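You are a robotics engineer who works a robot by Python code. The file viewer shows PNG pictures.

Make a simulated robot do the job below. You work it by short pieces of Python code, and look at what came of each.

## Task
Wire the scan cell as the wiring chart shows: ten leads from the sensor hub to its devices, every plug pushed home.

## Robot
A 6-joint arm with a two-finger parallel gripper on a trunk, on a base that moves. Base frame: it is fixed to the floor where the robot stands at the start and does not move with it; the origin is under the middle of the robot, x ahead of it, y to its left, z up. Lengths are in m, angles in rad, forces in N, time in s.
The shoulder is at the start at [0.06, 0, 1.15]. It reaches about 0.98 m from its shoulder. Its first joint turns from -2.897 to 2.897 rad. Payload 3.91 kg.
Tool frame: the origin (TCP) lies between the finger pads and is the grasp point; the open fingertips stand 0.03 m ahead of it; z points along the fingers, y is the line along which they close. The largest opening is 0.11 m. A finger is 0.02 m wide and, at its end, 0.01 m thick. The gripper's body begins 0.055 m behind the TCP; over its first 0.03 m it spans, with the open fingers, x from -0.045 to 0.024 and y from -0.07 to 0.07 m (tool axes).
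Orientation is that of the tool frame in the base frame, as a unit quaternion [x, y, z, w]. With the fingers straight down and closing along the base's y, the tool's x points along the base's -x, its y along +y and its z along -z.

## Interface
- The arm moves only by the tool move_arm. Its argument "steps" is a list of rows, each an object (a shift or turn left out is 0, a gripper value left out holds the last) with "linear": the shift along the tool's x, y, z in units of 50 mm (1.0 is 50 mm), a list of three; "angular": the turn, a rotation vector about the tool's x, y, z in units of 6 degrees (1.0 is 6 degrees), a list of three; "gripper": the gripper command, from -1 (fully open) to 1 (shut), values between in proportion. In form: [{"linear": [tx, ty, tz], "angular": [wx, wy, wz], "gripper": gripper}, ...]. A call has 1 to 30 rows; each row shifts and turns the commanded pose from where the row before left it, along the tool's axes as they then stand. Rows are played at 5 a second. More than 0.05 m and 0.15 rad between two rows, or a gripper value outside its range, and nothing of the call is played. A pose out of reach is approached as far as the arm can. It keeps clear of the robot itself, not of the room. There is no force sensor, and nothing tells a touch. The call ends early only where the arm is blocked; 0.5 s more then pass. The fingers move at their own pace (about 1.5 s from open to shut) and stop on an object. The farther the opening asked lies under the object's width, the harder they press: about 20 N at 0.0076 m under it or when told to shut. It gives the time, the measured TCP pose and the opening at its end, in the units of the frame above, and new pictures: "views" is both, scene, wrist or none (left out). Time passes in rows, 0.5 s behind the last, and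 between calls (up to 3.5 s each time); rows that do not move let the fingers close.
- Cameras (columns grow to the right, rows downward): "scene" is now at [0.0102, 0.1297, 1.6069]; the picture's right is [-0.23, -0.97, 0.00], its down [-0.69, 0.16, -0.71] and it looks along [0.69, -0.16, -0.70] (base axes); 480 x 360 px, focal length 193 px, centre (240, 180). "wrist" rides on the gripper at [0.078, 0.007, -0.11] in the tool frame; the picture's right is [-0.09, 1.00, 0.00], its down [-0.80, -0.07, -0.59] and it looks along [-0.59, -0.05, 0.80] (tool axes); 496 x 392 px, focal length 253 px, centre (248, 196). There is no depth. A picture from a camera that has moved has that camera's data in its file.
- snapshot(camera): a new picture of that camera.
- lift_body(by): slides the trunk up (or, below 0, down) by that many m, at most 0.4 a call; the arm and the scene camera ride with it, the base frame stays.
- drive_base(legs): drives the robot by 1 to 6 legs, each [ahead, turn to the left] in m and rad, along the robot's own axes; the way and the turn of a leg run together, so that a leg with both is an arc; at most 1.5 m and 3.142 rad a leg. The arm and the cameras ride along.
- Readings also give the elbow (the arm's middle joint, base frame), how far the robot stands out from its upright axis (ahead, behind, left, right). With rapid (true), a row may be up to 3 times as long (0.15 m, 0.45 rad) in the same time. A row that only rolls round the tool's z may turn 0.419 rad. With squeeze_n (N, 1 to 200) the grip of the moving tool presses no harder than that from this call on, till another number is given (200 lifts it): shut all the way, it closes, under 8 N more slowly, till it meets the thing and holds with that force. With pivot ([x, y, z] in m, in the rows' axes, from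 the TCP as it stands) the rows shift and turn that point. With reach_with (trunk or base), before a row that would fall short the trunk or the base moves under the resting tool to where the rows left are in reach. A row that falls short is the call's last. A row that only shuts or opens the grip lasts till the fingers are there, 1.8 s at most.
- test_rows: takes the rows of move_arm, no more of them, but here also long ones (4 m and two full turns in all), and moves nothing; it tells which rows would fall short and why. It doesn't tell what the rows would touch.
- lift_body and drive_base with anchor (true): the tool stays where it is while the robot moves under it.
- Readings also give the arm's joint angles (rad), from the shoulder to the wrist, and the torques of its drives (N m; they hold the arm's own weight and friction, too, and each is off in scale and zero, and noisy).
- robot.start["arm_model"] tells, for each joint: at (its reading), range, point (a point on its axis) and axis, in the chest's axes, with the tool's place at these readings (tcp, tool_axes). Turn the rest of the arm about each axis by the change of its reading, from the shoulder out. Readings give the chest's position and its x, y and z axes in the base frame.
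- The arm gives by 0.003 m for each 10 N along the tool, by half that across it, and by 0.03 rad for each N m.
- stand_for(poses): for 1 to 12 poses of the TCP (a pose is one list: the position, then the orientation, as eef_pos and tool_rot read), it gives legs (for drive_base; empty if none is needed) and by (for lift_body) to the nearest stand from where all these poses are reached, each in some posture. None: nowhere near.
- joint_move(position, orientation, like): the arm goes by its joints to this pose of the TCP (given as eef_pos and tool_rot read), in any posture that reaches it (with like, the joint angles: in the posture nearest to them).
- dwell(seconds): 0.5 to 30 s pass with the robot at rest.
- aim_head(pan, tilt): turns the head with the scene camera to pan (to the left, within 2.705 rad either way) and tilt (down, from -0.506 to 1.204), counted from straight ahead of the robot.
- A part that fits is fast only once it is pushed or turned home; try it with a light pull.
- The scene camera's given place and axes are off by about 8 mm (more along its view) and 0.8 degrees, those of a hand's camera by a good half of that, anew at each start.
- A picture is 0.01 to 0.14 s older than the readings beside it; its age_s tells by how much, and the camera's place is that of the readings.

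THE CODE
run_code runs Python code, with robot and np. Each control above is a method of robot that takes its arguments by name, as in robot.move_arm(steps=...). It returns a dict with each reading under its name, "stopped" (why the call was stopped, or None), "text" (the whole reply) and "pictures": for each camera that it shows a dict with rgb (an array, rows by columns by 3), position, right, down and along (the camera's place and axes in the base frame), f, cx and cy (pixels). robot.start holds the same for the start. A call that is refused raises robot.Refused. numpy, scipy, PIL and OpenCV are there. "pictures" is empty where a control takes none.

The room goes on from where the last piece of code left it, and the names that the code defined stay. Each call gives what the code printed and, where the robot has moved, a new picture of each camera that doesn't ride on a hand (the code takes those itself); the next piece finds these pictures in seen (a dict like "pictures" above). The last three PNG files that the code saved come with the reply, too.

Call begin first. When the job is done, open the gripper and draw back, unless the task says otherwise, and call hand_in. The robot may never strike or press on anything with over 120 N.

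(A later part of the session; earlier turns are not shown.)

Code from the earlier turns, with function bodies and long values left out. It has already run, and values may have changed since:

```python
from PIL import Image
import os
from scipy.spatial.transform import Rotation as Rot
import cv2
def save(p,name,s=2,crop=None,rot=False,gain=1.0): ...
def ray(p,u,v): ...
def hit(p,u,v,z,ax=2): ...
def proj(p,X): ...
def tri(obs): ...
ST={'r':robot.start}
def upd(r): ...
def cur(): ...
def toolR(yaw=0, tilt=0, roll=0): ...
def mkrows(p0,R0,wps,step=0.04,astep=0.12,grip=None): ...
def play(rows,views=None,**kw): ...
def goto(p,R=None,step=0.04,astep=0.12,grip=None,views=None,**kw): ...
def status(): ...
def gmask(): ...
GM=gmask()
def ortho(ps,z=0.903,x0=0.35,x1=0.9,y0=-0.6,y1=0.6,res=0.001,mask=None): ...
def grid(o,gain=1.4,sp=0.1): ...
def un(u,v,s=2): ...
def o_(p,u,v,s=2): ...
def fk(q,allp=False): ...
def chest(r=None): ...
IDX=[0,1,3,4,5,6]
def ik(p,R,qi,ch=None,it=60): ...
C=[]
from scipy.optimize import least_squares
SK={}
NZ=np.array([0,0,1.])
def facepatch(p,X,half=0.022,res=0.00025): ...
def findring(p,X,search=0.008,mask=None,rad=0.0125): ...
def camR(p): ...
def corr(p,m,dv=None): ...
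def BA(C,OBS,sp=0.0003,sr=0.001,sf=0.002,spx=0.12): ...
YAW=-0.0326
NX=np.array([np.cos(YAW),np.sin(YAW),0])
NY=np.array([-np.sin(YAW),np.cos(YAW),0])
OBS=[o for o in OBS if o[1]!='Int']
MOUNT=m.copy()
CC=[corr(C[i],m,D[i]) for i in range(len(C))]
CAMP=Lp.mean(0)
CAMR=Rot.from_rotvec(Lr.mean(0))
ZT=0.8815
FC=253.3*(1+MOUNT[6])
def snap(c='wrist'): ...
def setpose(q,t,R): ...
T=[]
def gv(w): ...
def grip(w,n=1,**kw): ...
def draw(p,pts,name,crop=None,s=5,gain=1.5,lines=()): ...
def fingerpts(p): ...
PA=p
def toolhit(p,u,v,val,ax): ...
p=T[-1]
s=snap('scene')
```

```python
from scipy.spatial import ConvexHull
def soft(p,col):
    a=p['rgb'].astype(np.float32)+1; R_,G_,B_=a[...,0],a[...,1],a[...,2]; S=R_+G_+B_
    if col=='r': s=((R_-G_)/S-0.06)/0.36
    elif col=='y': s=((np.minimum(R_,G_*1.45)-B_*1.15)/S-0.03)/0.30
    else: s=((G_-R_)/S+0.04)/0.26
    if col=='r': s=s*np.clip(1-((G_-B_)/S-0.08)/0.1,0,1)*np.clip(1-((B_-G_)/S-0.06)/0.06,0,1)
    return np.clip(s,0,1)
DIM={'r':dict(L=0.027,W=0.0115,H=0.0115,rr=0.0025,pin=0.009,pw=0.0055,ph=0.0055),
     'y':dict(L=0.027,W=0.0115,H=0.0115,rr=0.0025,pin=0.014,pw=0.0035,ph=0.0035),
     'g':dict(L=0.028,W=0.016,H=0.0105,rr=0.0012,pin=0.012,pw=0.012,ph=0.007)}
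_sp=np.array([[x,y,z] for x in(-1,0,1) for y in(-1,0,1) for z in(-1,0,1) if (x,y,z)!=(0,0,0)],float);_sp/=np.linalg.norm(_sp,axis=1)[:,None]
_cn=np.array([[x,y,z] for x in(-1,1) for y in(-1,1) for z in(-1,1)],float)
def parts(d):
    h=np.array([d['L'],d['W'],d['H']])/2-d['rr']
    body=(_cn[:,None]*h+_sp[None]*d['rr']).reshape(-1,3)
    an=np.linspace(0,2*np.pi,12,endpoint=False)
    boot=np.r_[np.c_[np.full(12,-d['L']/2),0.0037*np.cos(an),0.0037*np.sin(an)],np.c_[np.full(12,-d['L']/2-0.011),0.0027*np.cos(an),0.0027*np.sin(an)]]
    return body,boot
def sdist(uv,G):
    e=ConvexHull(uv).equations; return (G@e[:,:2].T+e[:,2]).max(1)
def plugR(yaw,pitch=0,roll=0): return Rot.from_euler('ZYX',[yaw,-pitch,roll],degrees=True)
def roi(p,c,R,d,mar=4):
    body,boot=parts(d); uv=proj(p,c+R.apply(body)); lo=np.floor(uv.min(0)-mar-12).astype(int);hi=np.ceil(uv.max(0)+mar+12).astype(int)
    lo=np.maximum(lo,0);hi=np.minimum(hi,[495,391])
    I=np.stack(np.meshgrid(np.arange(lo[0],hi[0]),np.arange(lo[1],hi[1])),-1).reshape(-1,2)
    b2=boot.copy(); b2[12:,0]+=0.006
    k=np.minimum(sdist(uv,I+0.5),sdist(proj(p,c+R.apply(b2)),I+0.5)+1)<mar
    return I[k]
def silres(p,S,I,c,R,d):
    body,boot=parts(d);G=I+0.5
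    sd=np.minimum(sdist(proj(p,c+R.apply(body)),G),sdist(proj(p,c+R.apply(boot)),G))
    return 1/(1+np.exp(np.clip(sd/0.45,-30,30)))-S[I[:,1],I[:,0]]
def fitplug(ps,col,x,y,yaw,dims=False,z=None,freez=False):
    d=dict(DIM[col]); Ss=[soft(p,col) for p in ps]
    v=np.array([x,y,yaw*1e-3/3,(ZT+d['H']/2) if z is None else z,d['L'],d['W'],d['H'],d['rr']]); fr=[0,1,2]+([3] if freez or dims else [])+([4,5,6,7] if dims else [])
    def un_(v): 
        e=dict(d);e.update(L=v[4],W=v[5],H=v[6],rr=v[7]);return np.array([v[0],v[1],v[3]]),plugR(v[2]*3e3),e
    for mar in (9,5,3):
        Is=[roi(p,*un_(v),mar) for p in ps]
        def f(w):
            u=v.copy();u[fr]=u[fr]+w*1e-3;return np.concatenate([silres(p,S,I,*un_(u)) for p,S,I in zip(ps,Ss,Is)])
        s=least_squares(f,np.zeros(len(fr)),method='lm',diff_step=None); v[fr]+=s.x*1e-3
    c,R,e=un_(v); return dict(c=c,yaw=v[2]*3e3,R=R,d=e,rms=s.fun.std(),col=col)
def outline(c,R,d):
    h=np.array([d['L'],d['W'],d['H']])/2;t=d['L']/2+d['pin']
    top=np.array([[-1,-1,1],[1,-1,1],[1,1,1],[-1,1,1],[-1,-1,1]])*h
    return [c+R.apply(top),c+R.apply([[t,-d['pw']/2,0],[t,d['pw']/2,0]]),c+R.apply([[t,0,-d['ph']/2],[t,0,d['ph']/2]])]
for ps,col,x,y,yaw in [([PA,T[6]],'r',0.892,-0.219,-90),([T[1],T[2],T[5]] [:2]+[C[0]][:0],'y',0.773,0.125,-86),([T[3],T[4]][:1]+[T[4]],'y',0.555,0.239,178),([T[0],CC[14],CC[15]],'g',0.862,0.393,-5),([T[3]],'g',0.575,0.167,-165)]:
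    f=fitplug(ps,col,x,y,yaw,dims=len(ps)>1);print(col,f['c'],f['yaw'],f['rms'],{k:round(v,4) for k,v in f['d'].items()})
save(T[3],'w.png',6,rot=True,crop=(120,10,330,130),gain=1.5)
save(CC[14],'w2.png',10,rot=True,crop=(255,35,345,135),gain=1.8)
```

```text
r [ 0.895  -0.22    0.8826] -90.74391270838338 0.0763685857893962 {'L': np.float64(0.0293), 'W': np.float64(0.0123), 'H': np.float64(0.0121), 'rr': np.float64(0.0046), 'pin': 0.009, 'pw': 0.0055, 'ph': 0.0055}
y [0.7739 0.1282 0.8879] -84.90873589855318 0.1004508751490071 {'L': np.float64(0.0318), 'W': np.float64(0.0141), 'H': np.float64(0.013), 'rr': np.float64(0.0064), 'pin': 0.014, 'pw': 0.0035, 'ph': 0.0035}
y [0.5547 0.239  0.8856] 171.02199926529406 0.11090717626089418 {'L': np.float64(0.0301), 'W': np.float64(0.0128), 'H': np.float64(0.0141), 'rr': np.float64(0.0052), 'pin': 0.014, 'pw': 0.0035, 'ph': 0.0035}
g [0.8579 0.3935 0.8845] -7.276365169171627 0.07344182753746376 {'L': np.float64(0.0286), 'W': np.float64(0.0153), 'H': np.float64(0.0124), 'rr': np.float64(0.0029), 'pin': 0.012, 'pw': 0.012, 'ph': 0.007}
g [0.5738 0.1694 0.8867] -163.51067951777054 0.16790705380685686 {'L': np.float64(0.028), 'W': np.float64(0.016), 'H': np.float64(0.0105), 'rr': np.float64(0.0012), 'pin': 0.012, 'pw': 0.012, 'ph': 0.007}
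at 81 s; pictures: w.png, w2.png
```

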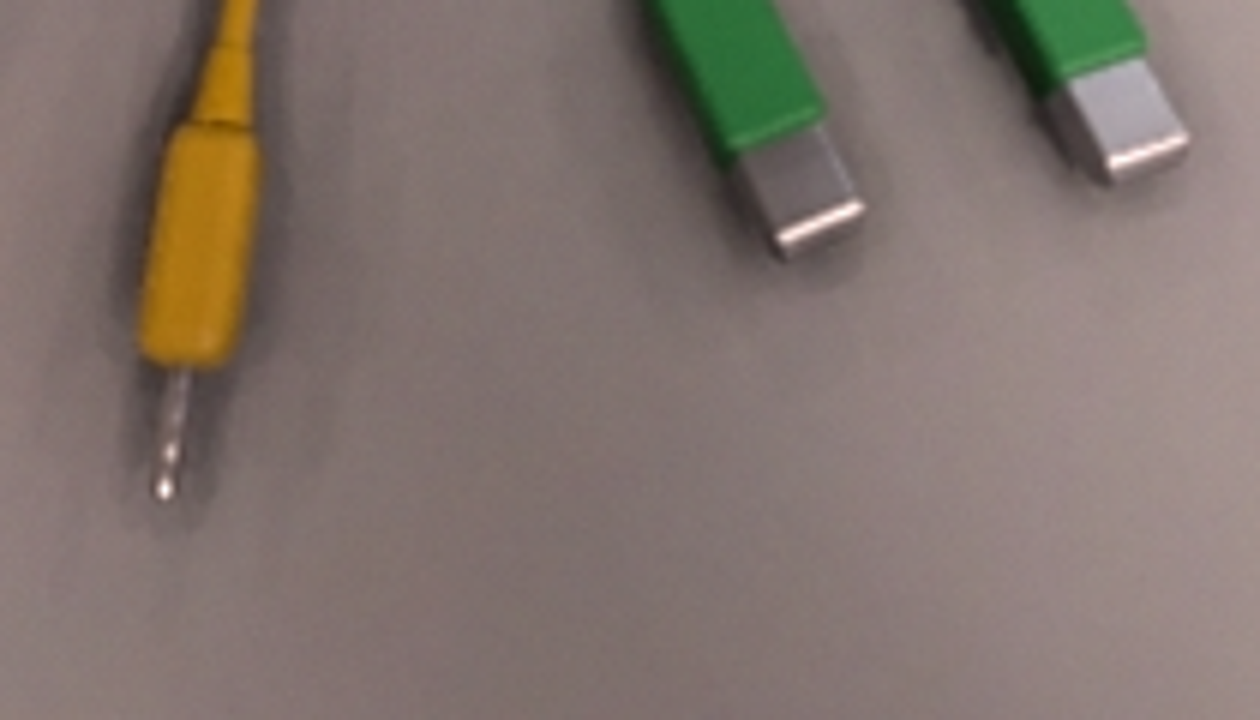

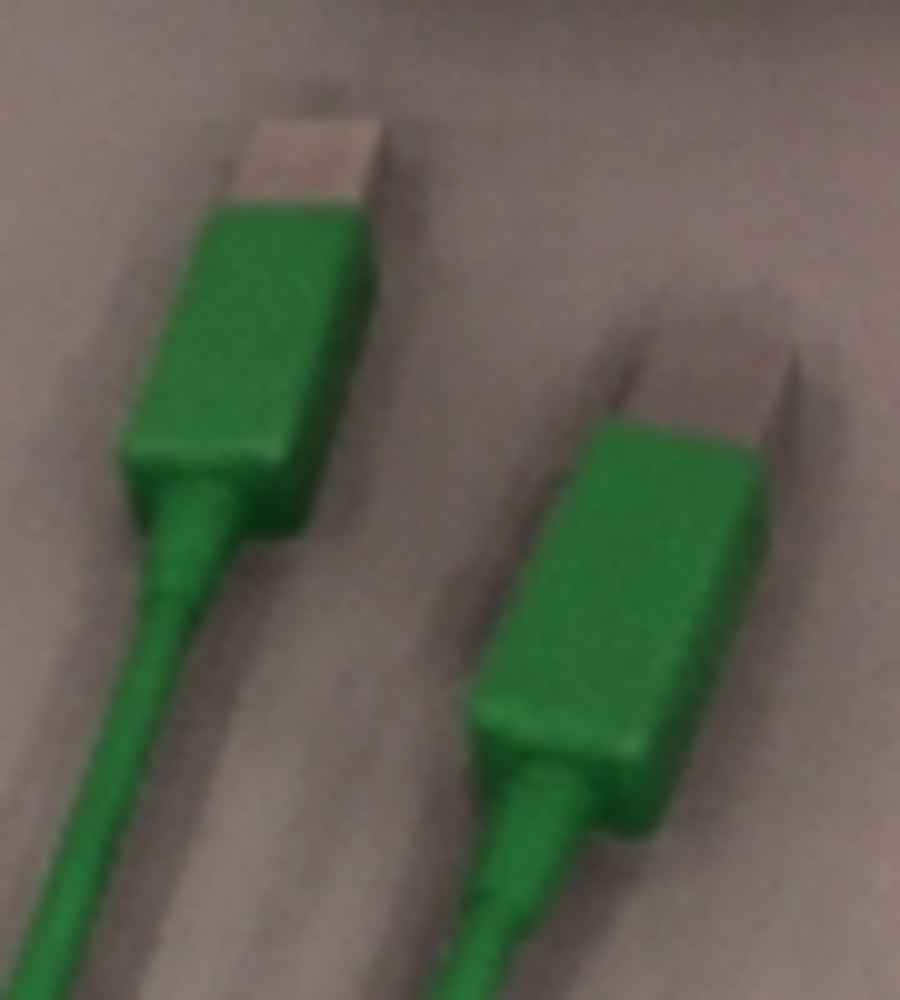

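```python
goto([0.80,-0.19,0.99],toolR(0,10),grip=gv(0.07))
Q=[]
for p_,ya,ti in (([0.86,-0.22,0.97],0,10),([0.84,-0.245,0.97],75,15),([0.84,-0.255,0.99],90,5),([0.84,-0.18,0.98],-80,12)):
    goto(p_,toolR(ya,ti)); Q.append(snap())
status()
for x in (0.892,0.849):
    f=fitplug(Q,'r',x,-0.219,-90,dims=True);print(f['c'],f['yaw'],f['rms'],{k:round(float(v),4) for k,v in f['d'].items()})
ims=[]
for p in Q:
    u,v=proj(p,f['c']).astype(int); ims.append(draw(p,[],None,crop=(u-32,v-32,u+32,v+32),s=5,lines=outline(f['c'],f['R'],f['d'])))
Image.fromarray(np.hstack(ims)).save('w.png')
```

```text
t 94.4 pos [ 0.8378 -0.1809  0.9822] z [ 0.0409 -0.2053 -0.9778] -x [ 0.1727 -0.9625  0.2093] gap 0.07 q [0.276, 0.803, 0.0, 1.251, -0.22, 0.998, 1.211]
[ 0.8935 -0.2183  0.8848] -90.13164905485729 0.16704260112677582 {'L': 0.028, 'W': 0.0121, 'H': 0.011, 'rr': 0.004, 'pin': 0.009, 'pw': 0.0055, 'ph': 0.0055}
[ 0.8494 -0.2183  0.8848] -90.15993841460424 0.1417867158940135 {'L': 0.0275, 'W': 0.0122, 'H': 0.0102, 'rr': 0.0034, 'pin': 0.009, 'pw': 0.0055, 'ph': 0.0055}
at 94 s; pictures: scene, w.png
```

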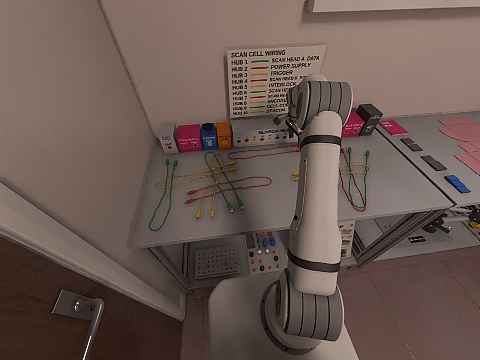

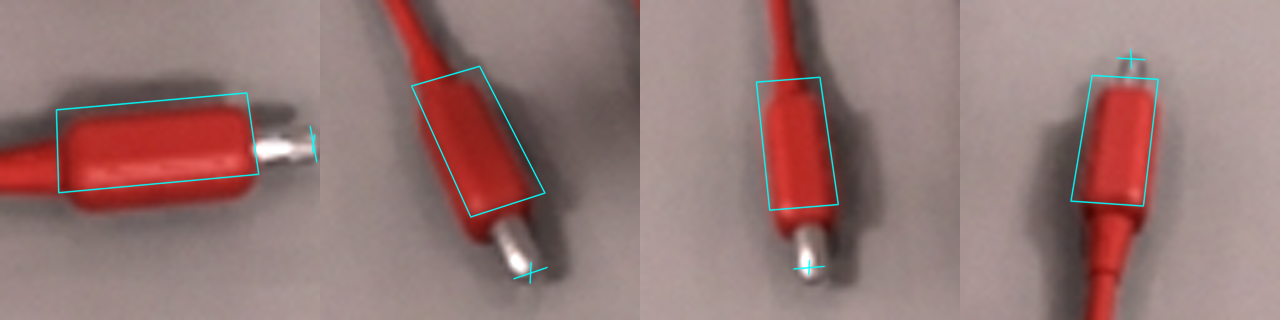

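```python
ZT=0.8797
DIM['r'].update(L=0.028,W=0.0121,H=0.0114,rr=0.0038,pin=0.0095)
DIM['y'].update(L=0.029,W=0.0125,H=0.012,rr=0.0042,pin=0.0135)
DIM['g'].update(L=0.0286,W=0.0153,H=0.012,rr=0.0025,pin=0.012)
for k in DIM: DIM[k]['hz']=DIM[k]['H']/2-0.0002
TILT=20; FZ=0.031
# tracked pose: rows are exact shifts of the command, so filter the noisy readings
TR={'p':cur()[0],'R':cur()[1],'P':0.0007**2}
def track(pp,Rp,q=0.0003):
    pm,Rm=cur()
    if np.linalg.norm(pm-pp)>0.003: TR.update(p=pm,R=Rm,P=0.0007**2); return
    P_=TR['P']+q*q;K=P_/(P_+0.0007**2)
    TR.update(p=pp+K*(pm-pp),R=Rp*Rot.from_rotvec(max(K,0.5)*(Rp.inv()*Rm).as_rotvec()),P=P_*(1-K))
def go(wps,step=0.04,astep=0.12,grip=None,**kw):
    if not isinstance(wps,list) or not isinstance(wps[0],tuple): raise ValueError
    W=[];R=TR['R']
    for p,R1 in wps:
        R=R if R1 is None else R1; W.append((np.array(p,float),R))
    r=play(mkrows(TR['p'],TR['R'],W,step,astep,None if grip is None else gv(grip)),**kw)
    track(*W[-1],q=0.0003+0.002*np.linalg.norm(W[-1][0]-TR['p']))
    e=np.linalg.norm(cur()[0]-W[-1][0])
    if e>0.004: print('off target by %.4f'%e,cur()[0]-W[-1][0])
    return r
def mv(p,R=None,**k): return go([(p,R)],**k)
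def resync(): TR.update(p=cur()[0],R=cur()[1],P=0.0007**2)
def look():
    p=snap(); 
    # fold in the camera's own reading (independent noise)
    t2=2*p['tcp']-cur()[0]
    if TR.get('last')!=ST['r']['time']:
        K=TR['P']/(TR['P']+0.0007**2); TR['p']=TR['p']+K*(t2-TR['p']); TR['P']*=1-K; TR['last']=ST['r']['time']
        TR['R']=Rot.concatenate([TR['R'],p['R']]).mean()
    return setpose(p,TR['p'],TR['R'])
def tipat(F,R): return np.array(F)-R.apply([0,0,FZ])
def hover(x,y,yaw,h=0.04,gap=0.04,tilt=None,back=0.0,**k):
    R=toolR(yaw,TILT if tilt is None else tilt);d=plugR(yaw).apply([1,0,0])
    mv(tipat(np.array([x,y,ZT+h])+d*back,R),R,grip=gap,**k)
def showfit(p,f,name='w.png',w=45,s=5,extra=()):
    u,v=proj(p,f['c']).astype(int); u=int(np.clip(u,w,496-w));v=int(np.clip(v,w,392-w))
    return draw(p,extra,name,crop=(u-w,v-w,u+w,v+w),s=s,lines=outline(f['c'],f['R'],f['d']))
def tq(): return np.array(ST['r']['joint torques'])
hover(0.8494,-0.2183,-90,h=0.045,gap=0.035); status()
p=look(); f=fitplug([p],'r',0.8494,-0.2183,-90); print(f['c'],f['yaw'],f['rms']); a=showfit(p,f,None)
hover(*f['c'][:2],f['yaw'],h=0.012,gap=0.028,step=0.015); print(tq())
p=look(); f=fitplug([p],'r',*f['c'][:2],f['yaw']); print(f['c'],f['yaw'],f['rms']); b=showfit(p,f,None)
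Image.fromarray(np.hstack([a,b])).save('w.png')
```

```text
t 95.5 pos [ 0.8506 -0.2054  0.9509] z [ 0.     -0.3427 -0.9394] -x [ 0.     -0.9394  0.3427] gap 0.0346 q [0.265, 0.892, 0.0, 1.185, -0.4, 1.002, 1.496]
[ 0.8508 -0.2155  0.8854] -90.93345158534285 0.08393635363978695
[  0.49 -29.98   0.08  -8.14  -0.09   0.01   0.  ]
[ 0.8497 -0.2161  0.8854] -90.82560606231287 0.12975804312290018
at 97 s; pictures: scene, w.png
```

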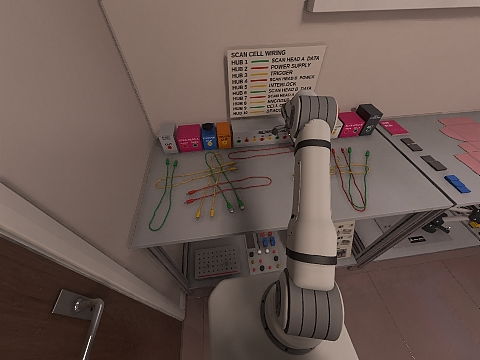

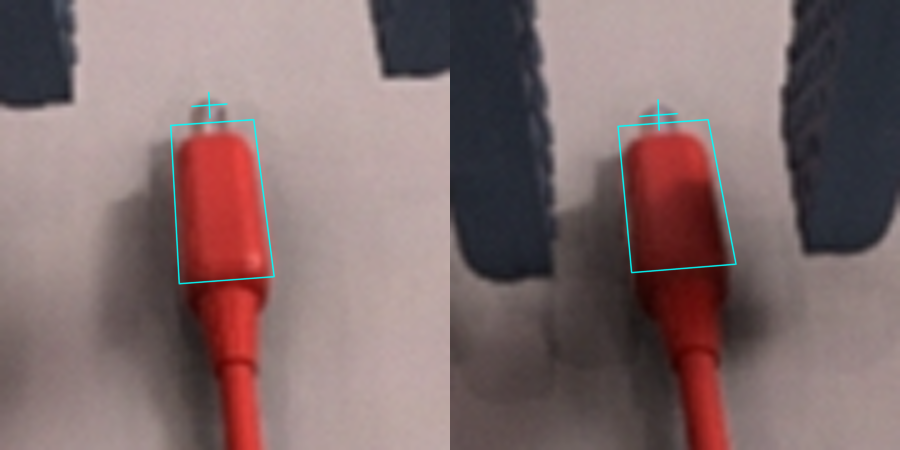

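```python
def jac(q=None):
    q=ST['r']['joint angles'] if q is None else q
    t,Rt,pts,axs=fk(q,True); c,Rc=chest(); F=t+Rt@np.array([0,0,0.028])
    return np.array([Rc@np.cross(axs[i],F-pts[i]) for i in IDX])
def force(t0):
    # force that the tool puts on the world, from the change of the torques
    return np.linalg.lstsq(jac(),(tq()-t0)[IDX],rcond=None)[0]
hover(*f['c'][:2],f['yaw'],h=0.009,gap=0.024,step=0.005); t0=tq(); pc=TR['p'].copy()
for i in range(7):
    play(mkrows(pc,TR['R'],[(pc+[0,0,-0.001],TR['R'])])); pc=pc+[0,0,-0.001]
    p=snap(); g=fitplug([p],'r',*f['c'][:2],f['yaw']); F=force(t0)
    print('cmd h %.4f meas h %.4f'%(pc[2]-FZ*np.cos(np.radians(20))-ZT,p['tcp'][2]-FZ*np.cos(np.radians(20))-ZT),F,tq(),proj(p,g['c']))
    if F[2]<-4: break
TR['p']=pc
```

```text
cmd h 0.0078 meas h 0.0067 [ 1.4996 -0.6108 -1.3166] [  0.3  -30.46   0.06  -8.16  -0.19  -0.12   0.03] [246.4239 164.213 ]
cmd h 0.0068 meas h 0.0063 [ 1.6487 -0.717  -1.6659] [  0.33 -30.21   0.34  -8.19  -0.15  -0.05   0.05] [246.191  164.9869]
cmd h 0.0058 meas h 0.0049 [ 1.2386 -0.508  -0.5612] [  0.3  -30.96  -0.01  -8.28  -0.25  -0.11   0.08] [245.9147 166.2212]
cmd h 0.0048 meas h 0.0044 [ 1.7241 -0.4065 -0.9095] [  0.1  -30.77   0.44  -8.38  -0.2   -0.15   0.06] [245.5627 168.1026]
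cmd h 0.0038 meas h 0.0045 [ 0.488  -0.4155 -0.2866] [  0.47 -31.07   0.26  -8.    -0.18  -0.07   0.05] [245.4189 168.5456]
cmd h 0.0028 meas h 0.0030 [ 2.0156 -0.8187 -1.1992] [  0.29 -30.6    0.27  -8.53  -0.22  -0.1    0.11] [245.065  170.3577]
cmd h 0.0018 meas h 0.0026 [ 1.8671 -0.6423 -1.5651] [  0.23 -30.31   0.22  -8.34  -0.1   -0.06  -0.02] [245.9457 170.8257]
at 100 s; pictures: scene
```

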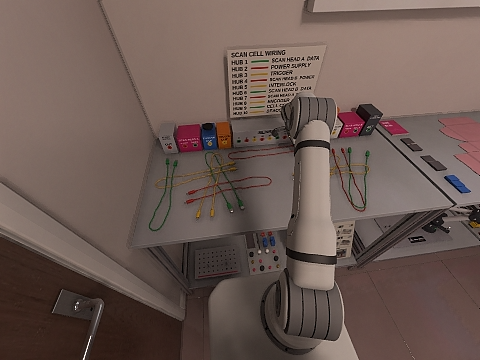

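```python
for i in range(4):
    play(mkrows(pc,TR['R'],[(pc+[0,0,-0.001],TR['R'])])); pc=pc+[0,0,-0.001]
    p=snap(); g=fitplug([p],'r',*f['c'][:2],f['yaw']); F=force(t0)
    print('cmd h %.4f meas h %.4f'%(pc[2]-FZ*np.cos(np.radians(20))-ZT,p['tcp'][2]-FZ*np.cos(np.radians(20))-ZT),F,tq(),proj(p,g['c']))
    if F[2]<-4: break
TR['p']=pc
showfit(p,g)
```

```text
cmd h 0.0008 meas h 0.0026 [ 2.5439 -0.913  -4.9299] [  0.18 -28.07   0.04  -7.42  -0.1   -0.19   0.07] [245.4177 170.8922]
at 101 s; pictures: scene, w.png
```

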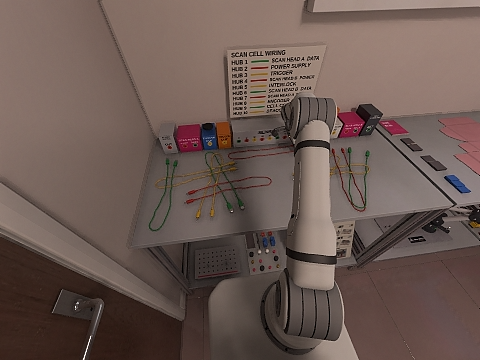

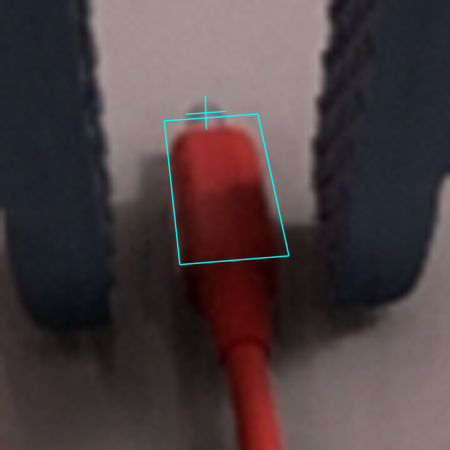

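```python
HG=0.0033
play(mkrows(pc,TR['R'],[(pc+[0,0,0.0025],TR['R'])])); TR['p']=pc+[0,0,0.0025]
upd(robot.move_arm(steps=[{'gripper':1}]+[{}]*2)); status()
p=look(); g=fitplug([p],'r',*f['c'][:2],f['yaw']); 
def inhand(p,g): return p['R'].inv().apply(g['c']-p['tcp']),p['R'].inv()*g['R']
print(g['c'],g['yaw'],g['rms'],inhand(p,g)[0]); a=showfit(p,g,None); PG=p
hc,hR=inhand(p,g)
mv(TR['p']+[-0.02,0,0.05],step=0.015); p=look(); status()
g2=dict(g,c=p['tcp']+p['R'].apply(hc),R=p['R']*hR); b=showfit(p,g2,None)
Image.fromarray(np.hstack([a,b])).save('w.png')
```

```text
t 102.7 pos [ 0.8496 -0.2059  0.9124] z [-0.0088 -0.3424 -0.9395] -x [-0.0171 -0.9393  0.3425] gap 0.011 q [0.262, 0.949, 0.0, 1.187, -0.415, 0.958, 1.543]
[ 0.8497 -0.2156  0.8854] -92.09173511868046 0.1511261468870548 [ 0.0001 -0.0004  0.0291]
t 104.0 pos [ 0.831  -0.207   0.9627] z [-0.0069 -0.3438 -0.939 ] -x [-0.0146 -0.9389  0.3438] gap 0.011 q [0.272, 0.836, 0.0, 1.265, -0.407, 0.984, 1.515]
at 104 s; pictures: scene, w.png
```

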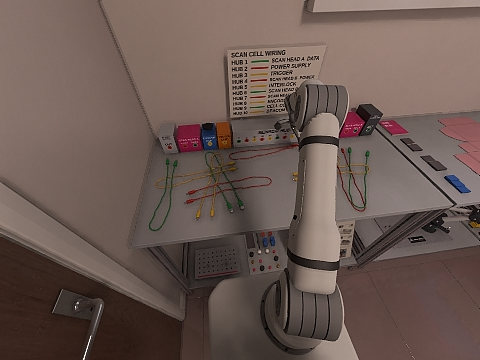

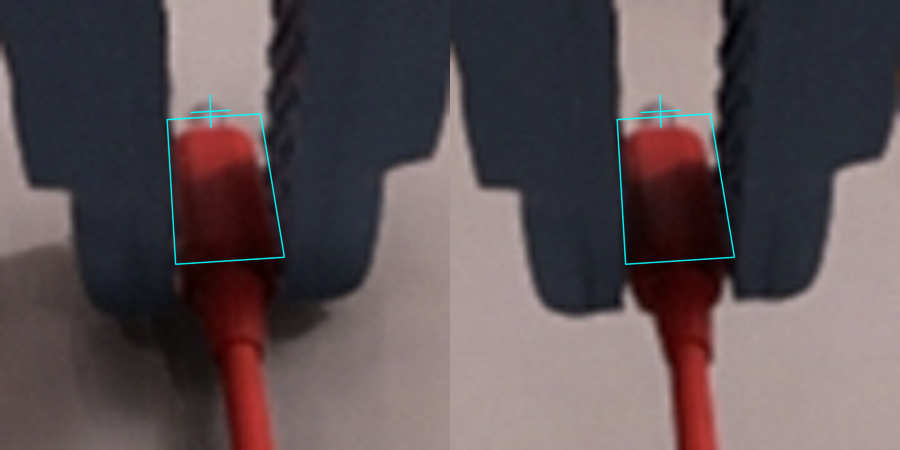

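```python
def scene(name='s.png',crop=None,s=4):
    p=snap('scene'); save(p,name,s,crop=crop or (130,90,400,260),gain=1.5); return p
go([([0.72,-0.15,1.10],toolR(-45,20)),([0.62,-0.05,1.30],toolR(0,20))],step=0.03); status()
a=scene('s.png')
go([([0.58,0.12,1.47],toolR(0,20))],step=0.025); status()
a=scene('s2.png')
```

```text
t 107.6 pos [ 0.6192 -0.0493  1.3001] z [ 0.3485  0.007  -0.9373] -x [0.9373 0.0048 0.3485] gap 0.0111 q [0.269, -0.113, 0.0, 1.73, 0.113, 1.185, -0.318]
t 110.5 pos [0.5803 0.1205 1.4702] z [ 0.3408 -0.002  -0.9401] -x [0.9402 0.0003 0.3408] gap 0.0111 q [-0.234, -0.096, 0.0, 1.232, -0.073, 1.665, 0.195]
at 110 s; pictures: scene, s.png, s2.png
```

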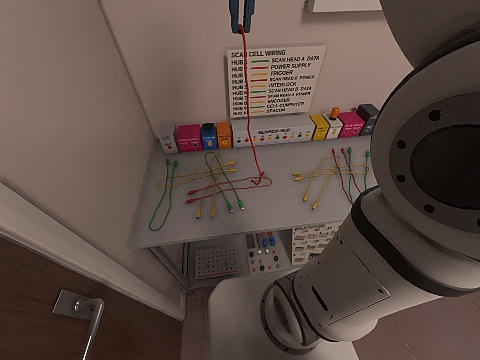

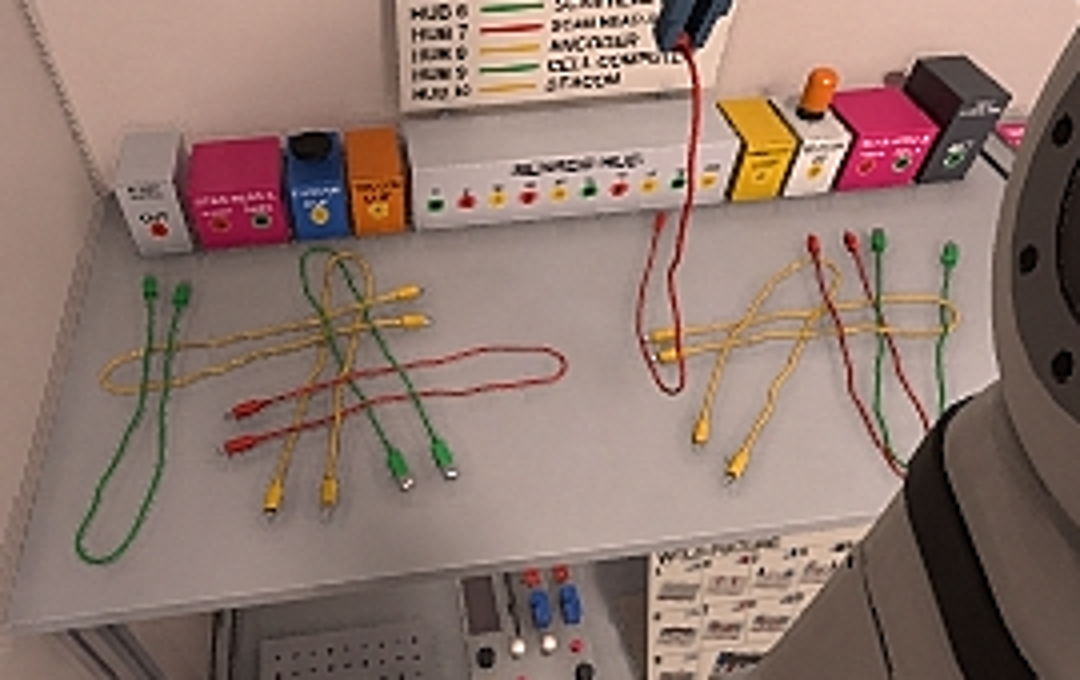

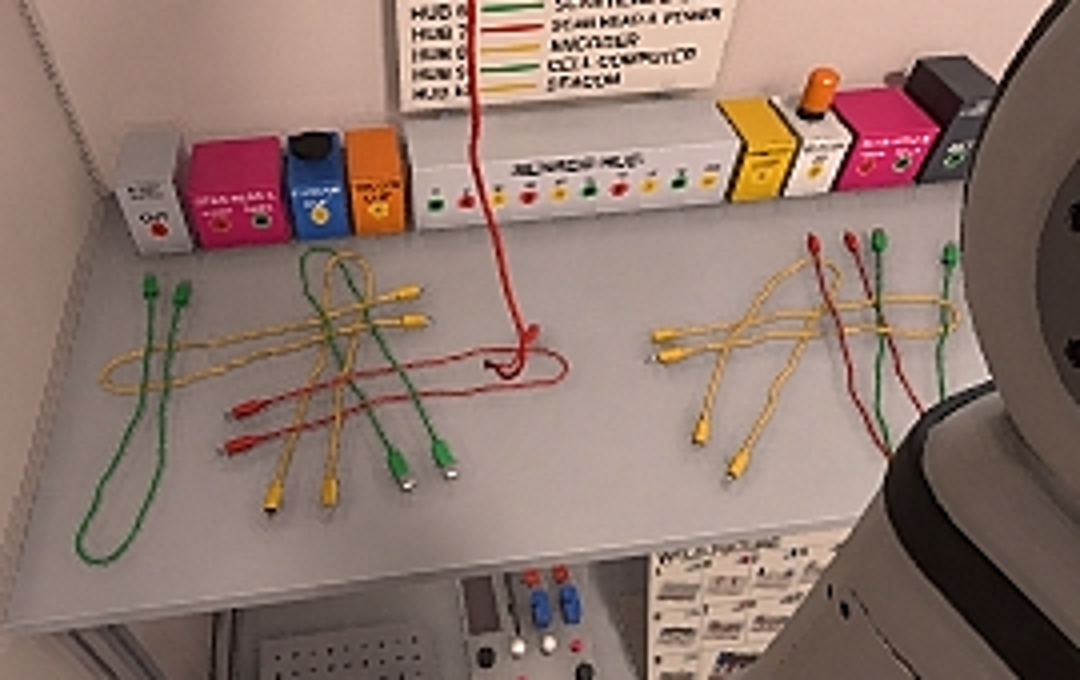

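```python
go([([0.66,0.0,1.56],toolR(0,20))],step=0.02); status()
a=scene('s.png',crop=(200,20,330,220),s=4)
go([([0.68,-0.02,1.64],toolR(0,20))],step=0.015); status(); upd(robot.dwell(seconds=2))
b=scene('s2.png',crop=(200,20,330,220),s=4)
Image.fromarray(np.hstack([np.array(Image.open(n)) for n in('s.png','s2.png')])).save('s.png'); os.remove('s2.png')
```

```text
off target by 0.0289 [-0.0129  0.019  -0.0175]
t 113.3 pos [0.6471 0.019  1.5425] z [ 0.3408 -0.002  -0.9401] -x [0.9402 0.0003 0.3408] gap 0.011 q [0.068, 0.283, 0.0, 0.489, 0.031, 2.023, -0.068]
off target by 0.1096 [-0.0329  0.0396 -0.0968]
t 114.3 pos [0.6471 0.0196 1.5432] z [ 0.3503  0.0007 -0.9366] -x [0.9366 0.0039 0.3503] gap 0.011 q [0.07, 0.276, 0.0, 0.499, 0.031, 2.011, -0.07]
at 116 s; pictures: scene, s.png
```

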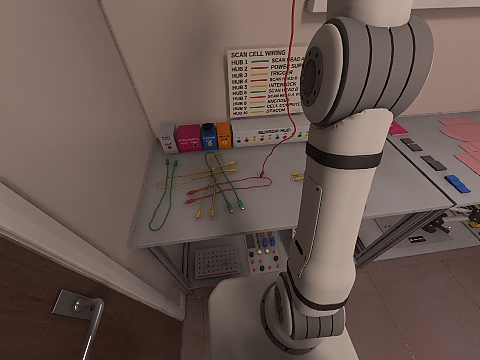

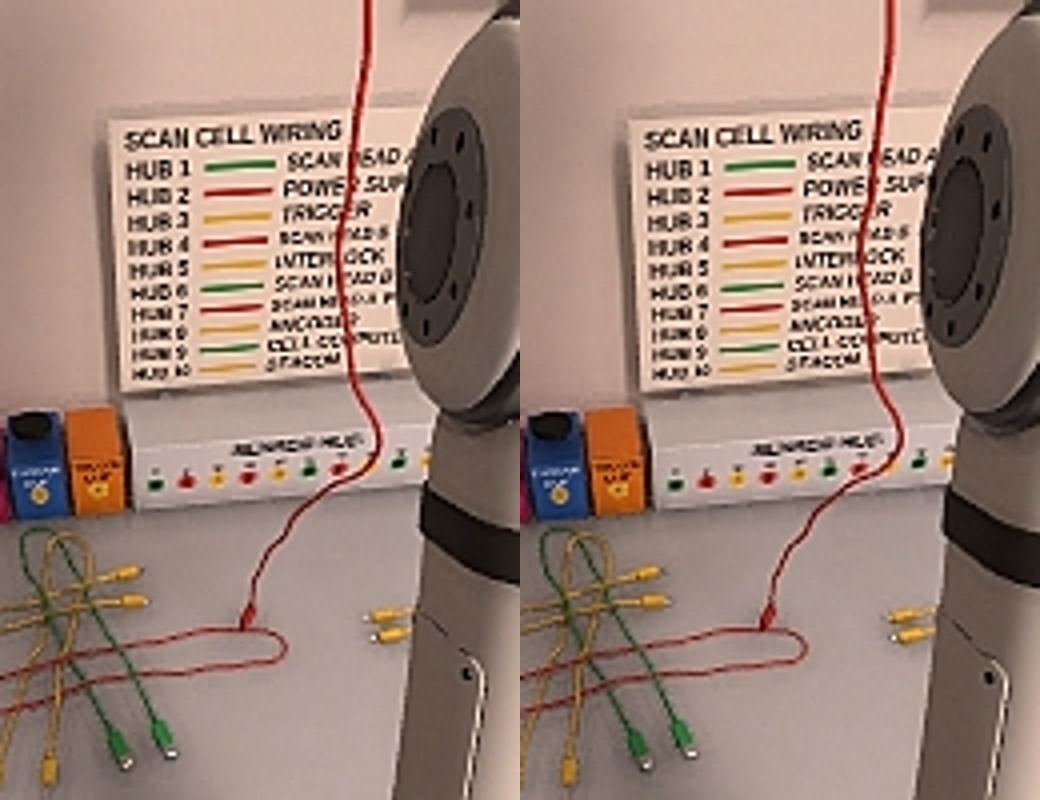

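```python
resync()
go([([0.74,-0.12,1.54],toolR(0,45))],step=0.02); status()
a=scene('s.png',crop=(200,60,330,220),s=4)
go([([0.76,0.05,1.36],toolR(0,30)),([0.80,0.16,1.16],toolR(0,20))],step=0.02); status()
b=scene('s2.png')
```

```text
t 118.5 pos [ 0.7382 -0.1207  1.5392] z [ 0.7043 -0.0041 -0.7099] -x [ 0.7099 -0.0048  0.7043] gap 0.011 q [0.394, 0.283, 0.0, 0.681, 0.284, 1.442, -0.333]
t 124.1 pos [0.8011 0.1572 1.1597] z [ 0.3445  0.002  -0.9388] -x [ 0.9388 -0.0003  0.3445] gap 0.011 q [-0.213, 0.365, 0.0, 1.518, -0.084, 0.915, 0.237]
at 124 s; pictures: scene, s.png, s2.png
```

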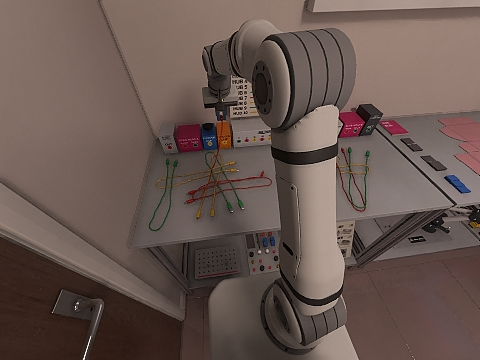

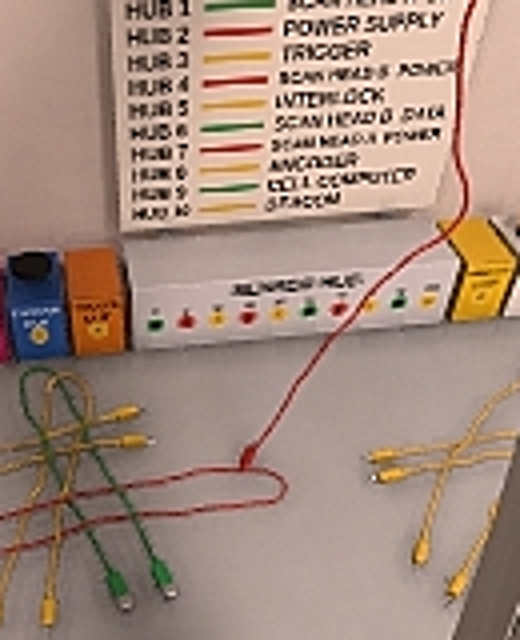

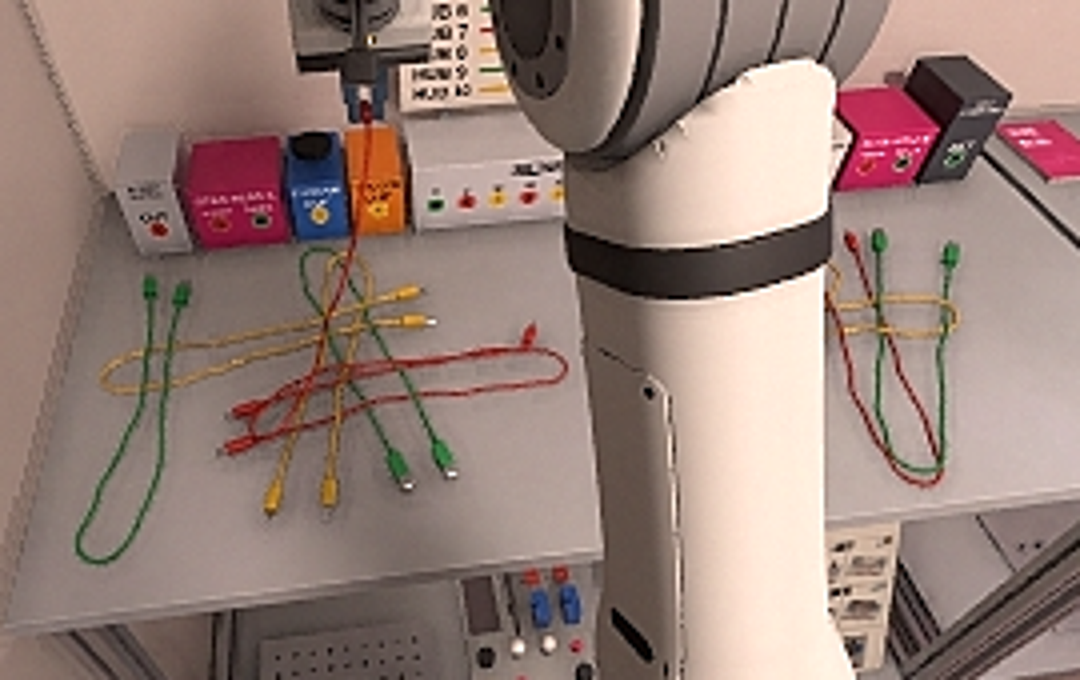

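```python
go([([0.76,0.12,1.10],toolR(0,-5))],step=0.02); status()
p=look(); save(p,'w.png',2.5,rot=True,crop=(0,0,496,260),gain=1.4)
```

```text
t 126.0 pos [0.76   0.1223 1.0977] z [-0.0919 -0.0021 -0.9958] -x [ 0.9958  0.0019 -0.0919] gap 0.011 q [-0.136, 0.501, 0.0, 1.442, 0.01, 1.29, 0.115]
at 126 s; pictures: scene, w.png
```

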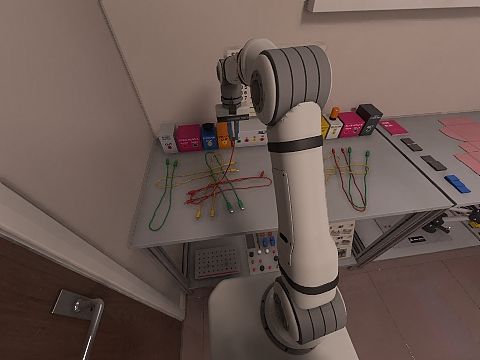

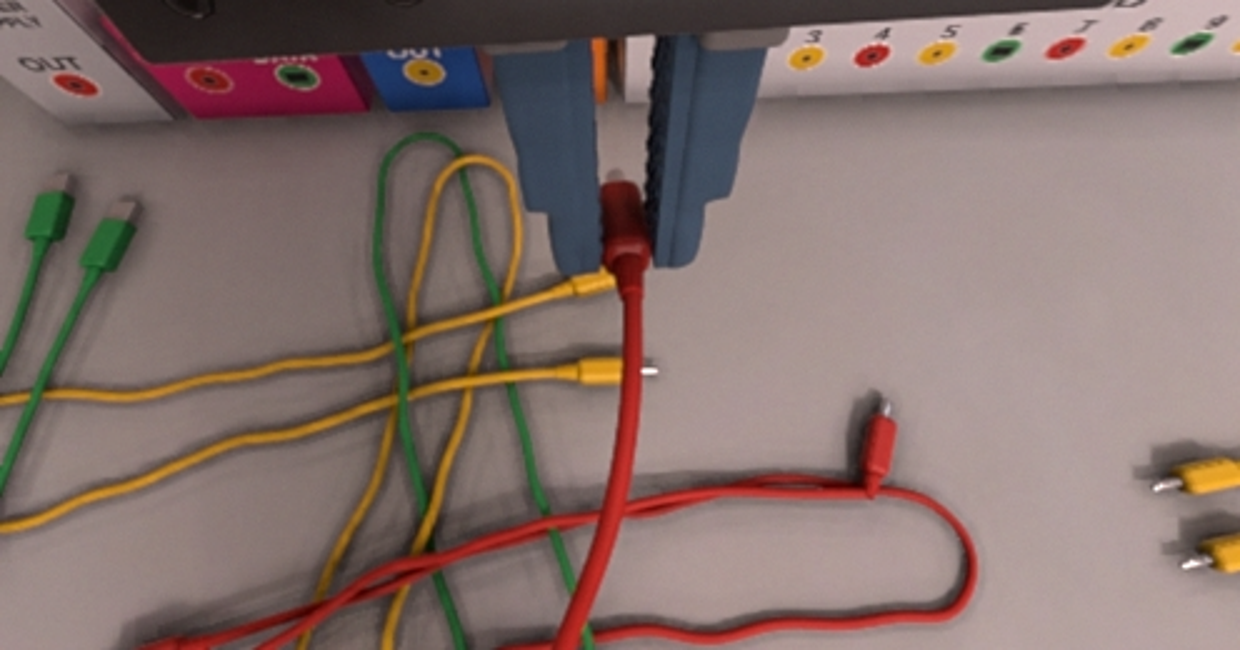

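```python
YD=np.degrees(YAW)
HR0=toolR(0,TILT).inv()*plugR(0)
def handfit(p,col,hc0,pitch0=0,tilt=None,fitpitch=True):
    d=DIM[col];S=soft(p,col);R0=toolR(0,TILT if tilt is None else tilt).inv()
    def pose(w):
        hc=hc0+R0.apply([w[0]*1e-3,w[1]*1e-3,0]);hR=R0*plugR(0,pitch0+(w[2] if fitpitch else 0))
        return hc,hR
    def W(w):
        hc,hR=pose(w);return p['tcp']+p['R'].apply(hc),p['R']*hR
    w=np.zeros(3)
    for mar in (7,3):
        I=roi(p,*W(w),d,mar)
        s=least_squares(lambda v:np.r_[silres(p,S,I,*W(v-1),d),(v[2]-1)*0.3],w+1,loss='soft_l1',f_scale=0.3,diff_step=1e-2);w=s.x-1
    hc,hR=pose(w);return dict(hc=hc,hR=hR,col=col,d=d,w=w,pitch=pitch0+w[2])
def held(p,H): return dict(c=p['tcp']+p['R'].apply(H['hc']),R=p['R']*H['hR'],d=H['d'],col=H['col'])
def tipt(H): return H['hc']+H['hR'].apply([H['d']['L']/2+H['d']['pin'],0,0])
def inspose(H,X,dist,dy=0,dz=0):
    R=plugR(YD)*H['hR'].inv()
    return X-NX*dist+NY*dy+NZ*dz-R.apply(tipt(H)),R
def loc(v): return np.array([v@NX,v@NY,v[2]])
H=handfit(p,'r',np.array([0,0,FZ])+toolR(0,TILT).inv().apply([0,0,DIM['r']['hz']-HG])); print(H['w'],H['hc'])
X=SK['Apow']
go([inspose(H,X,0.06,-0.03,0.06),inspose(H,X,0.03,0,0.01),inspose(H,X,0.014)],step=0.02); status()
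p=look(); H2=handfit(p,'r',H['hc']);print(H2['w'])
fr=findring(p,X,search=0.004,mask=False,rad=0.0055); print(fr, loc(fr[2]-X))
g=held(p,H); showfit(p,g,'w.png',w=50,s=8,extra=[fr[2]])
```

```text
[-0.1652 -0.3713 -6.1275] [-0.0006 -0.0004  0.0289]
t 130.1 pos [0.8921 0.3424 0.9469] z [ 0.4436 -0.0161 -0.8961] -x [ 0.8957 -0.025   0.4439] gap 0.011 q [-0.471, 0.892, 0.0, 1.227, -0.356, 0.644, 0.731]
[ 2.8228 -0.3524 27.6873]
Traceback (most recent call last):
  File "code27", line 26, in <module>
    fr=findring(p,X,search=0.004,mask=False,rad=0.0055); print(fr, loc(fr[2]-X))
                                                                       ~~^^^
TypeError: 'NoneType' object is not subscriptable
at 130 s; pictures: scene
```

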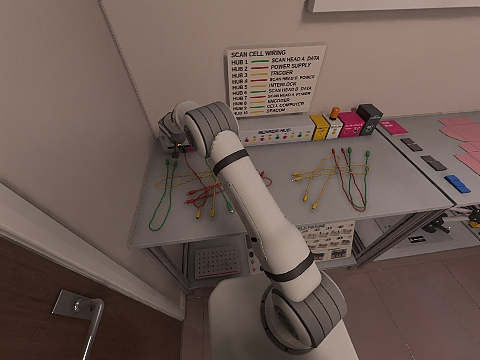

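```python
H=handfit(PG,'r',np.array([0,0,FZ])+toolR(0,TILT).inv().apply([0,0,DIM['r']['hz']-HG]),fitpitch=False); print(H['w'],H['hc'])
go([inspose(H,X,0.014)],step=0.01); status()
p=look()
a=showfit(PG,held(PG,H),None,w=45,s=6);b=showfit(p,held(p,H),None,w=45,s=6,extra=[X])
Image.fromarray(np.hstack([a,b])).save('w.png')
```

```text
[-1.3832 -0.1694  0.    ] [ 0.0005 -0.0002  0.0285]
t 130.7 pos [0.8937 0.3425 0.9456] z [ 0.3483 -0.0083 -0.9373] -x [ 0.9367 -0.0351  0.3484] gap 0.011 q [-0.456, 0.935, 0.0, 1.117, -0.225, 0.782, 0.613]
at 131 s; pictures: scene, w.png
```

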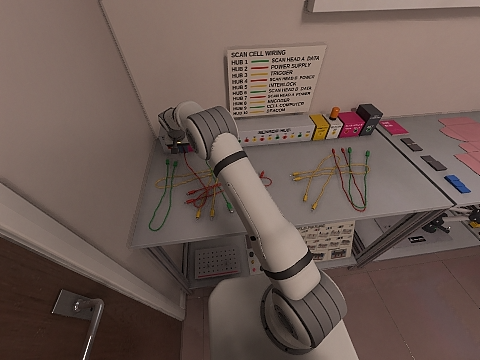

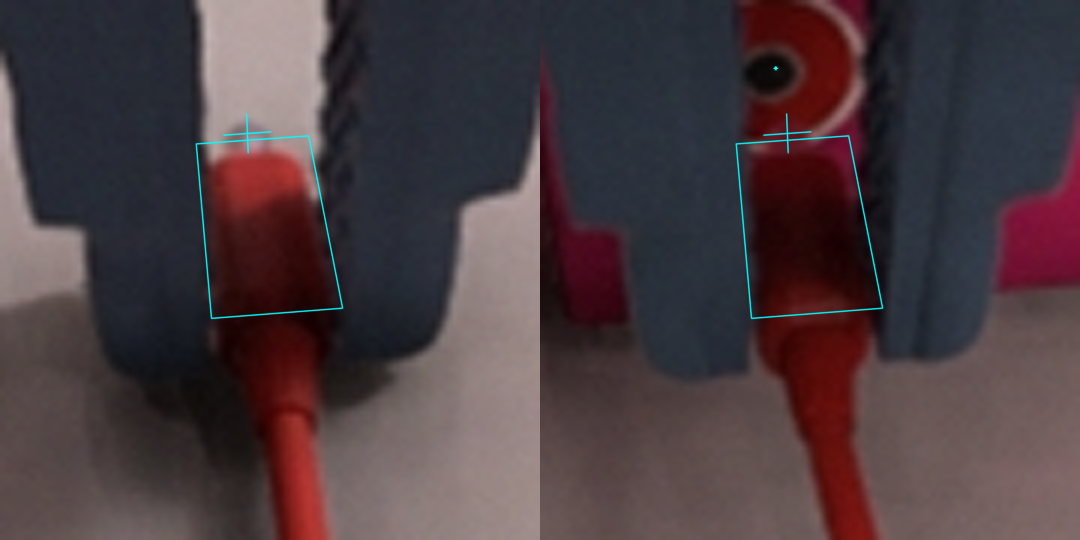

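```python
RES=0.0004; TRAD=0.0135
TPL={}
def mktpl(p,k):
    TPL[k]=facepatch(p,SK[k],TRAD,RES)[0].astype(np.float32)
def besttpl(CCs,OBSs):
    for k in {o[1] for o in OBSs}:
        c=[]
        for i,kk,uv in OBSs:
            if kk==k:
                d=SK[k]-CCs[i]['position'];L=np.linalg.norm(d); c.append((L/(d@NX/L)**1.5,i))
        mktpl(CCs[min(c)[1]],k)
besttpl(CC,OBS)
def handmask(p,plug=True):
    m=np.zeros((392,496),np.uint8); g=p['gap']/2
    cv2.fillPoly(m,[np.array([[0,392],[0,295],[50,250],[440,230],[496,290],[496,392]])],255)
    def hull(P):
        uv=proj(p,p['tcp']+p['R'].apply(P))-0.5; cv2.fillConvexPoly(m,cv2.convexHull(np.round(uv*16).astype(np.int32)),255,8,4)
    for s in(-1,1):
        hull([[x,s*(g+y),z] for x in(-.011,.011) for y in (0,0.0135) for z in(-0.055,0.032)])
        hull([[x,s*(g+y),z] for x in(-.011,.011) for y,z in ((0,-0.055),(0.021,-0.055),(0.019,0.003),(0,0.003))])
    if plug: hull(np.array([0,0,FZ])+toolR(0,TILT).inv().apply([[x,y,z] for x in(-0.03,0.028) for y in(-0.008,0.008) for z in(-0.005,0.007)]))
    return cv2.dilate(m,np.ones((3,3),np.uint8))
def matchring(p,k,m,search=0.004,minfrac=0.3):
    X=SK[k]
    if (X-p['position'])@p['along']<0.05: return None
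    T_=TPL[k];n=T_.shape[0];S=int(round(search/RES))
    g=(np.arange(n+2*S)-(n+2*S-1)/2)*RES+(np.arange(-TRAD,TRAD+RES/2,RES).mean())
    P=X[None,None]-g[None,:,None]*NY-g[:,None,None]*NZ; uv=proj(p,P).astype(np.float32)
    im=cv2.remap(p['rgb'].astype(np.float32),uv[...,0]-.5,uv[...,1]-.5,cv2.INTER_CUBIC)
    ok=(cv2.remap(m,uv[...,0]-.5,uv[...,1]-.5,cv2.INTER_NEAREST,borderValue=255)==0)
    yy,xx=np.mgrid[:n,:n]-(n-1)/2;disk=np.hypot(xx,yy)<=n/2
    if (ok[S:S+n,S:S+n]&disk).sum()<minfrac*disk.sum(): return None
    lum=lambda a:np.log(a@np.array([.3,.59,.11],np.float32)+25)
    hp=lambda a,w:a-cv2.GaussianBlur(a*w,(0,0),6)/(cv2.GaussianBlur(w,(0,0),6)+1e-6)
    A=hp(lum(np.clip(im,0,255)),ok.astype(np.float32));B=hp(lum(T_),np.ones((n,n),np.float32))
    Cc=np.zeros((2*S+1,2*S+1))
    for i in range(2*S+1):
        for j in range(2*S+1):
            w=ok[i:i+n,j:j+n]&disk;a=A[i:i+n,j:j+n][w];b=B[w]
            if len(a)>50: a=a-a.mean();b=b-b.mean();Cc[i,j]=a@b/np.sqrt((a@a)*(b@b)+1e-9)
    i,j=np.unravel_index(Cc.argmax(),Cc.shape)
    if min(i,j)==0 or max(i,j)==2*S: return None
    di=0.5*(Cc[i-1,j]-Cc[i+1,j])/(Cc[i-1,j]-2*Cc[i,j]+Cc[i+1,j]);dj=0.5*(Cc[i,j-1]-Cc[i,j+1])/(Cc[i,j-1]-2*Cc[i,j]+Cc[i,j+1])
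    Xn=X-(j-S+dj)*RES*NY-(i-S+di)*RES*NZ
    return proj(p,Xn),Cc.max(),Xn
USED=set()
def register(p,target=None,search=0.004,verbose=True,apply=True,plug=True,sp=0.001):
    m=handmask(p,plug);ob=[]
    for k in TPL:
        if k in USED or np.linalg.norm(SK[k]-p['position'])>0.33: continue
        r=matchring(p,k,m,search,minfrac=0.2 if k==target else 0.6)
        if r and r[1]>(0.6 if k==target else 0.75): ob.append((k,)+r)
    if not ob: print('no rings'); return p
    def mk(x): return setpose(p,p['tcp']+x[:3]*1e-3,Rot.from_rotvec(x[3:]*1e-3)*p['R'])
    def f(x):
        q=mk(x);return np.r_[np.concatenate([(proj(q,SK[k])-uv)/(0.15 if k==target else 0.2) for k,uv,_,_ in ob]),x[:3]*1e-3/sp,x[3:]/2.0]
    s=least_squares(f,np.zeros(6),loss='soft_l1',f_scale=2);q=mk(s.x)
    if verbose: print(' reg',np.round(s.x,2),' '.join('%s:%.2f(%.1f,%.1f)'%(k,c,*(proj(q,SK[k])-uv)) for k,uv,c,_ in ob))
    if apply: TR.update(p=q['tcp'],R=q['R'],P=0.0002**2)
    return q
def tiperr(p,H,X): return loc(p['tcp']+p['R'].apply(tipt(H))-X)*1000
p=register(p,'Apow'); print(tiperr(p,H,X))
go([inspose(H,X,0.008)],step=0.01); p=register(look(),'Apow'); print(tiperr(p,H,X))
go([inspose(H,X,0.003)],step=0.01); p=register(look(),'Apow'); print(tiperr(p,H,X))
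showfit(p,held(p,H),'w.png',w=40,s=8,extra=[X],);
```

```text
reg [ 0.7  -0.73 -0.09  0.44 -0.08 -0.39] Sup:0.91(-0.0,0.1) Enc:0.94(0.0,0.0) Apow:0.85(-0.0,-0.1)
[-12.9598  -1.0245  -0.4243]
 reg [ 1.08 -1.37 -0.18  0.06 -0.08 -0.58] Sup:0.90(-0.1,0.0) Adat:0.92(0.0,0.0) Enc:0.95(-0.0,-0.0)
[-8.7277  0.1556  0.6503]
 reg [ 0.13 -0.16 -0.59  0.44  0.05 -0.04] Sup:0.91(-0.0,0.0) Adat:0.90(-0.0,0.0) Enc:0.94(0.0,-0.0)
[-2.9976  0.1702 -0.8545]
at 132 s; pictures: scene, w.png
```

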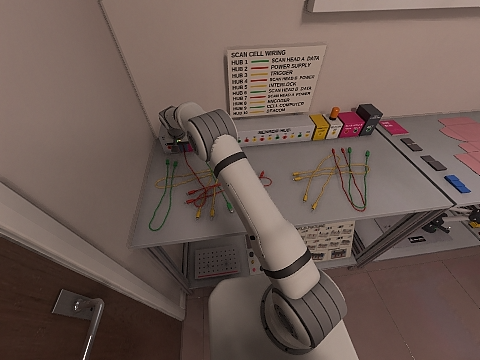

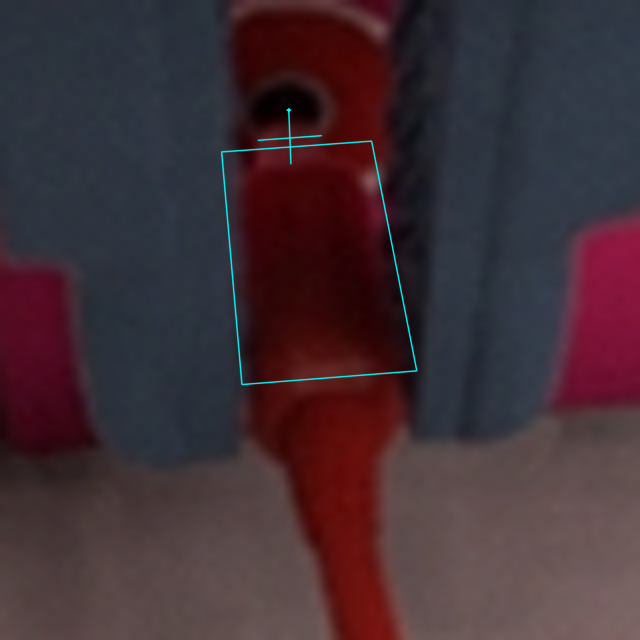

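```python
def nudge(d,**k):
    d=np.array(d,float); v=(d[0]*NX+d[1]*NY+d[2]*NZ)*1e-3
    r=play(mkrows(TR['p'],TR['R'],[(TR['p']+v,TR['R'])],step=k.pop('step',0.004)),**k); TR['p']=TR['p']+v; return r
def peek(k=None,search=0.005,sp=0.001): return register(snap(),k,search=search,verbose=False,apply=False,sp=sp)
nudge([1,0,0.7]); t0=tq(); p=peek('Apow'); print(tiperr(p,H,X))
for i in range(8):
    nudge([2,0,0]); p=peek(); e=tiperr(p,H,X); F=loc(force(t0)); print(i,e,F)
    if F[0]>10 or e[0]>10.5: break
showfit(p,held(p,H),'w.png',w=40,s=8,extra=[X],gain=2.2) if 0 else draw(p,[X],'w.png',crop=(200,125,290,225),s=7,gain=2.4,lines=outline(**{k:v for k,v in held(p,H).items() if k!='col'}));
```

```text
[-2.7487  0.1454  0.0296]
0 [-0.8323  0.0668  0.5868] [ 0.2585 -1.0117 -0.5828]
1 [0.5811 0.0144 0.6014] [ 2.4834 -0.7421 -0.1385]
2 [1.7588 0.0226 0.6739] [ 5.2613 -1.5304  1.1392]
3 [2.7363 0.0863 0.6439] [6.1624 0.6609 2.4186]
4 [3.5327 0.1093 0.603 ] [10.0442  0.9642 -0.3186]
at 136 s; pictures: scene, w.png
```

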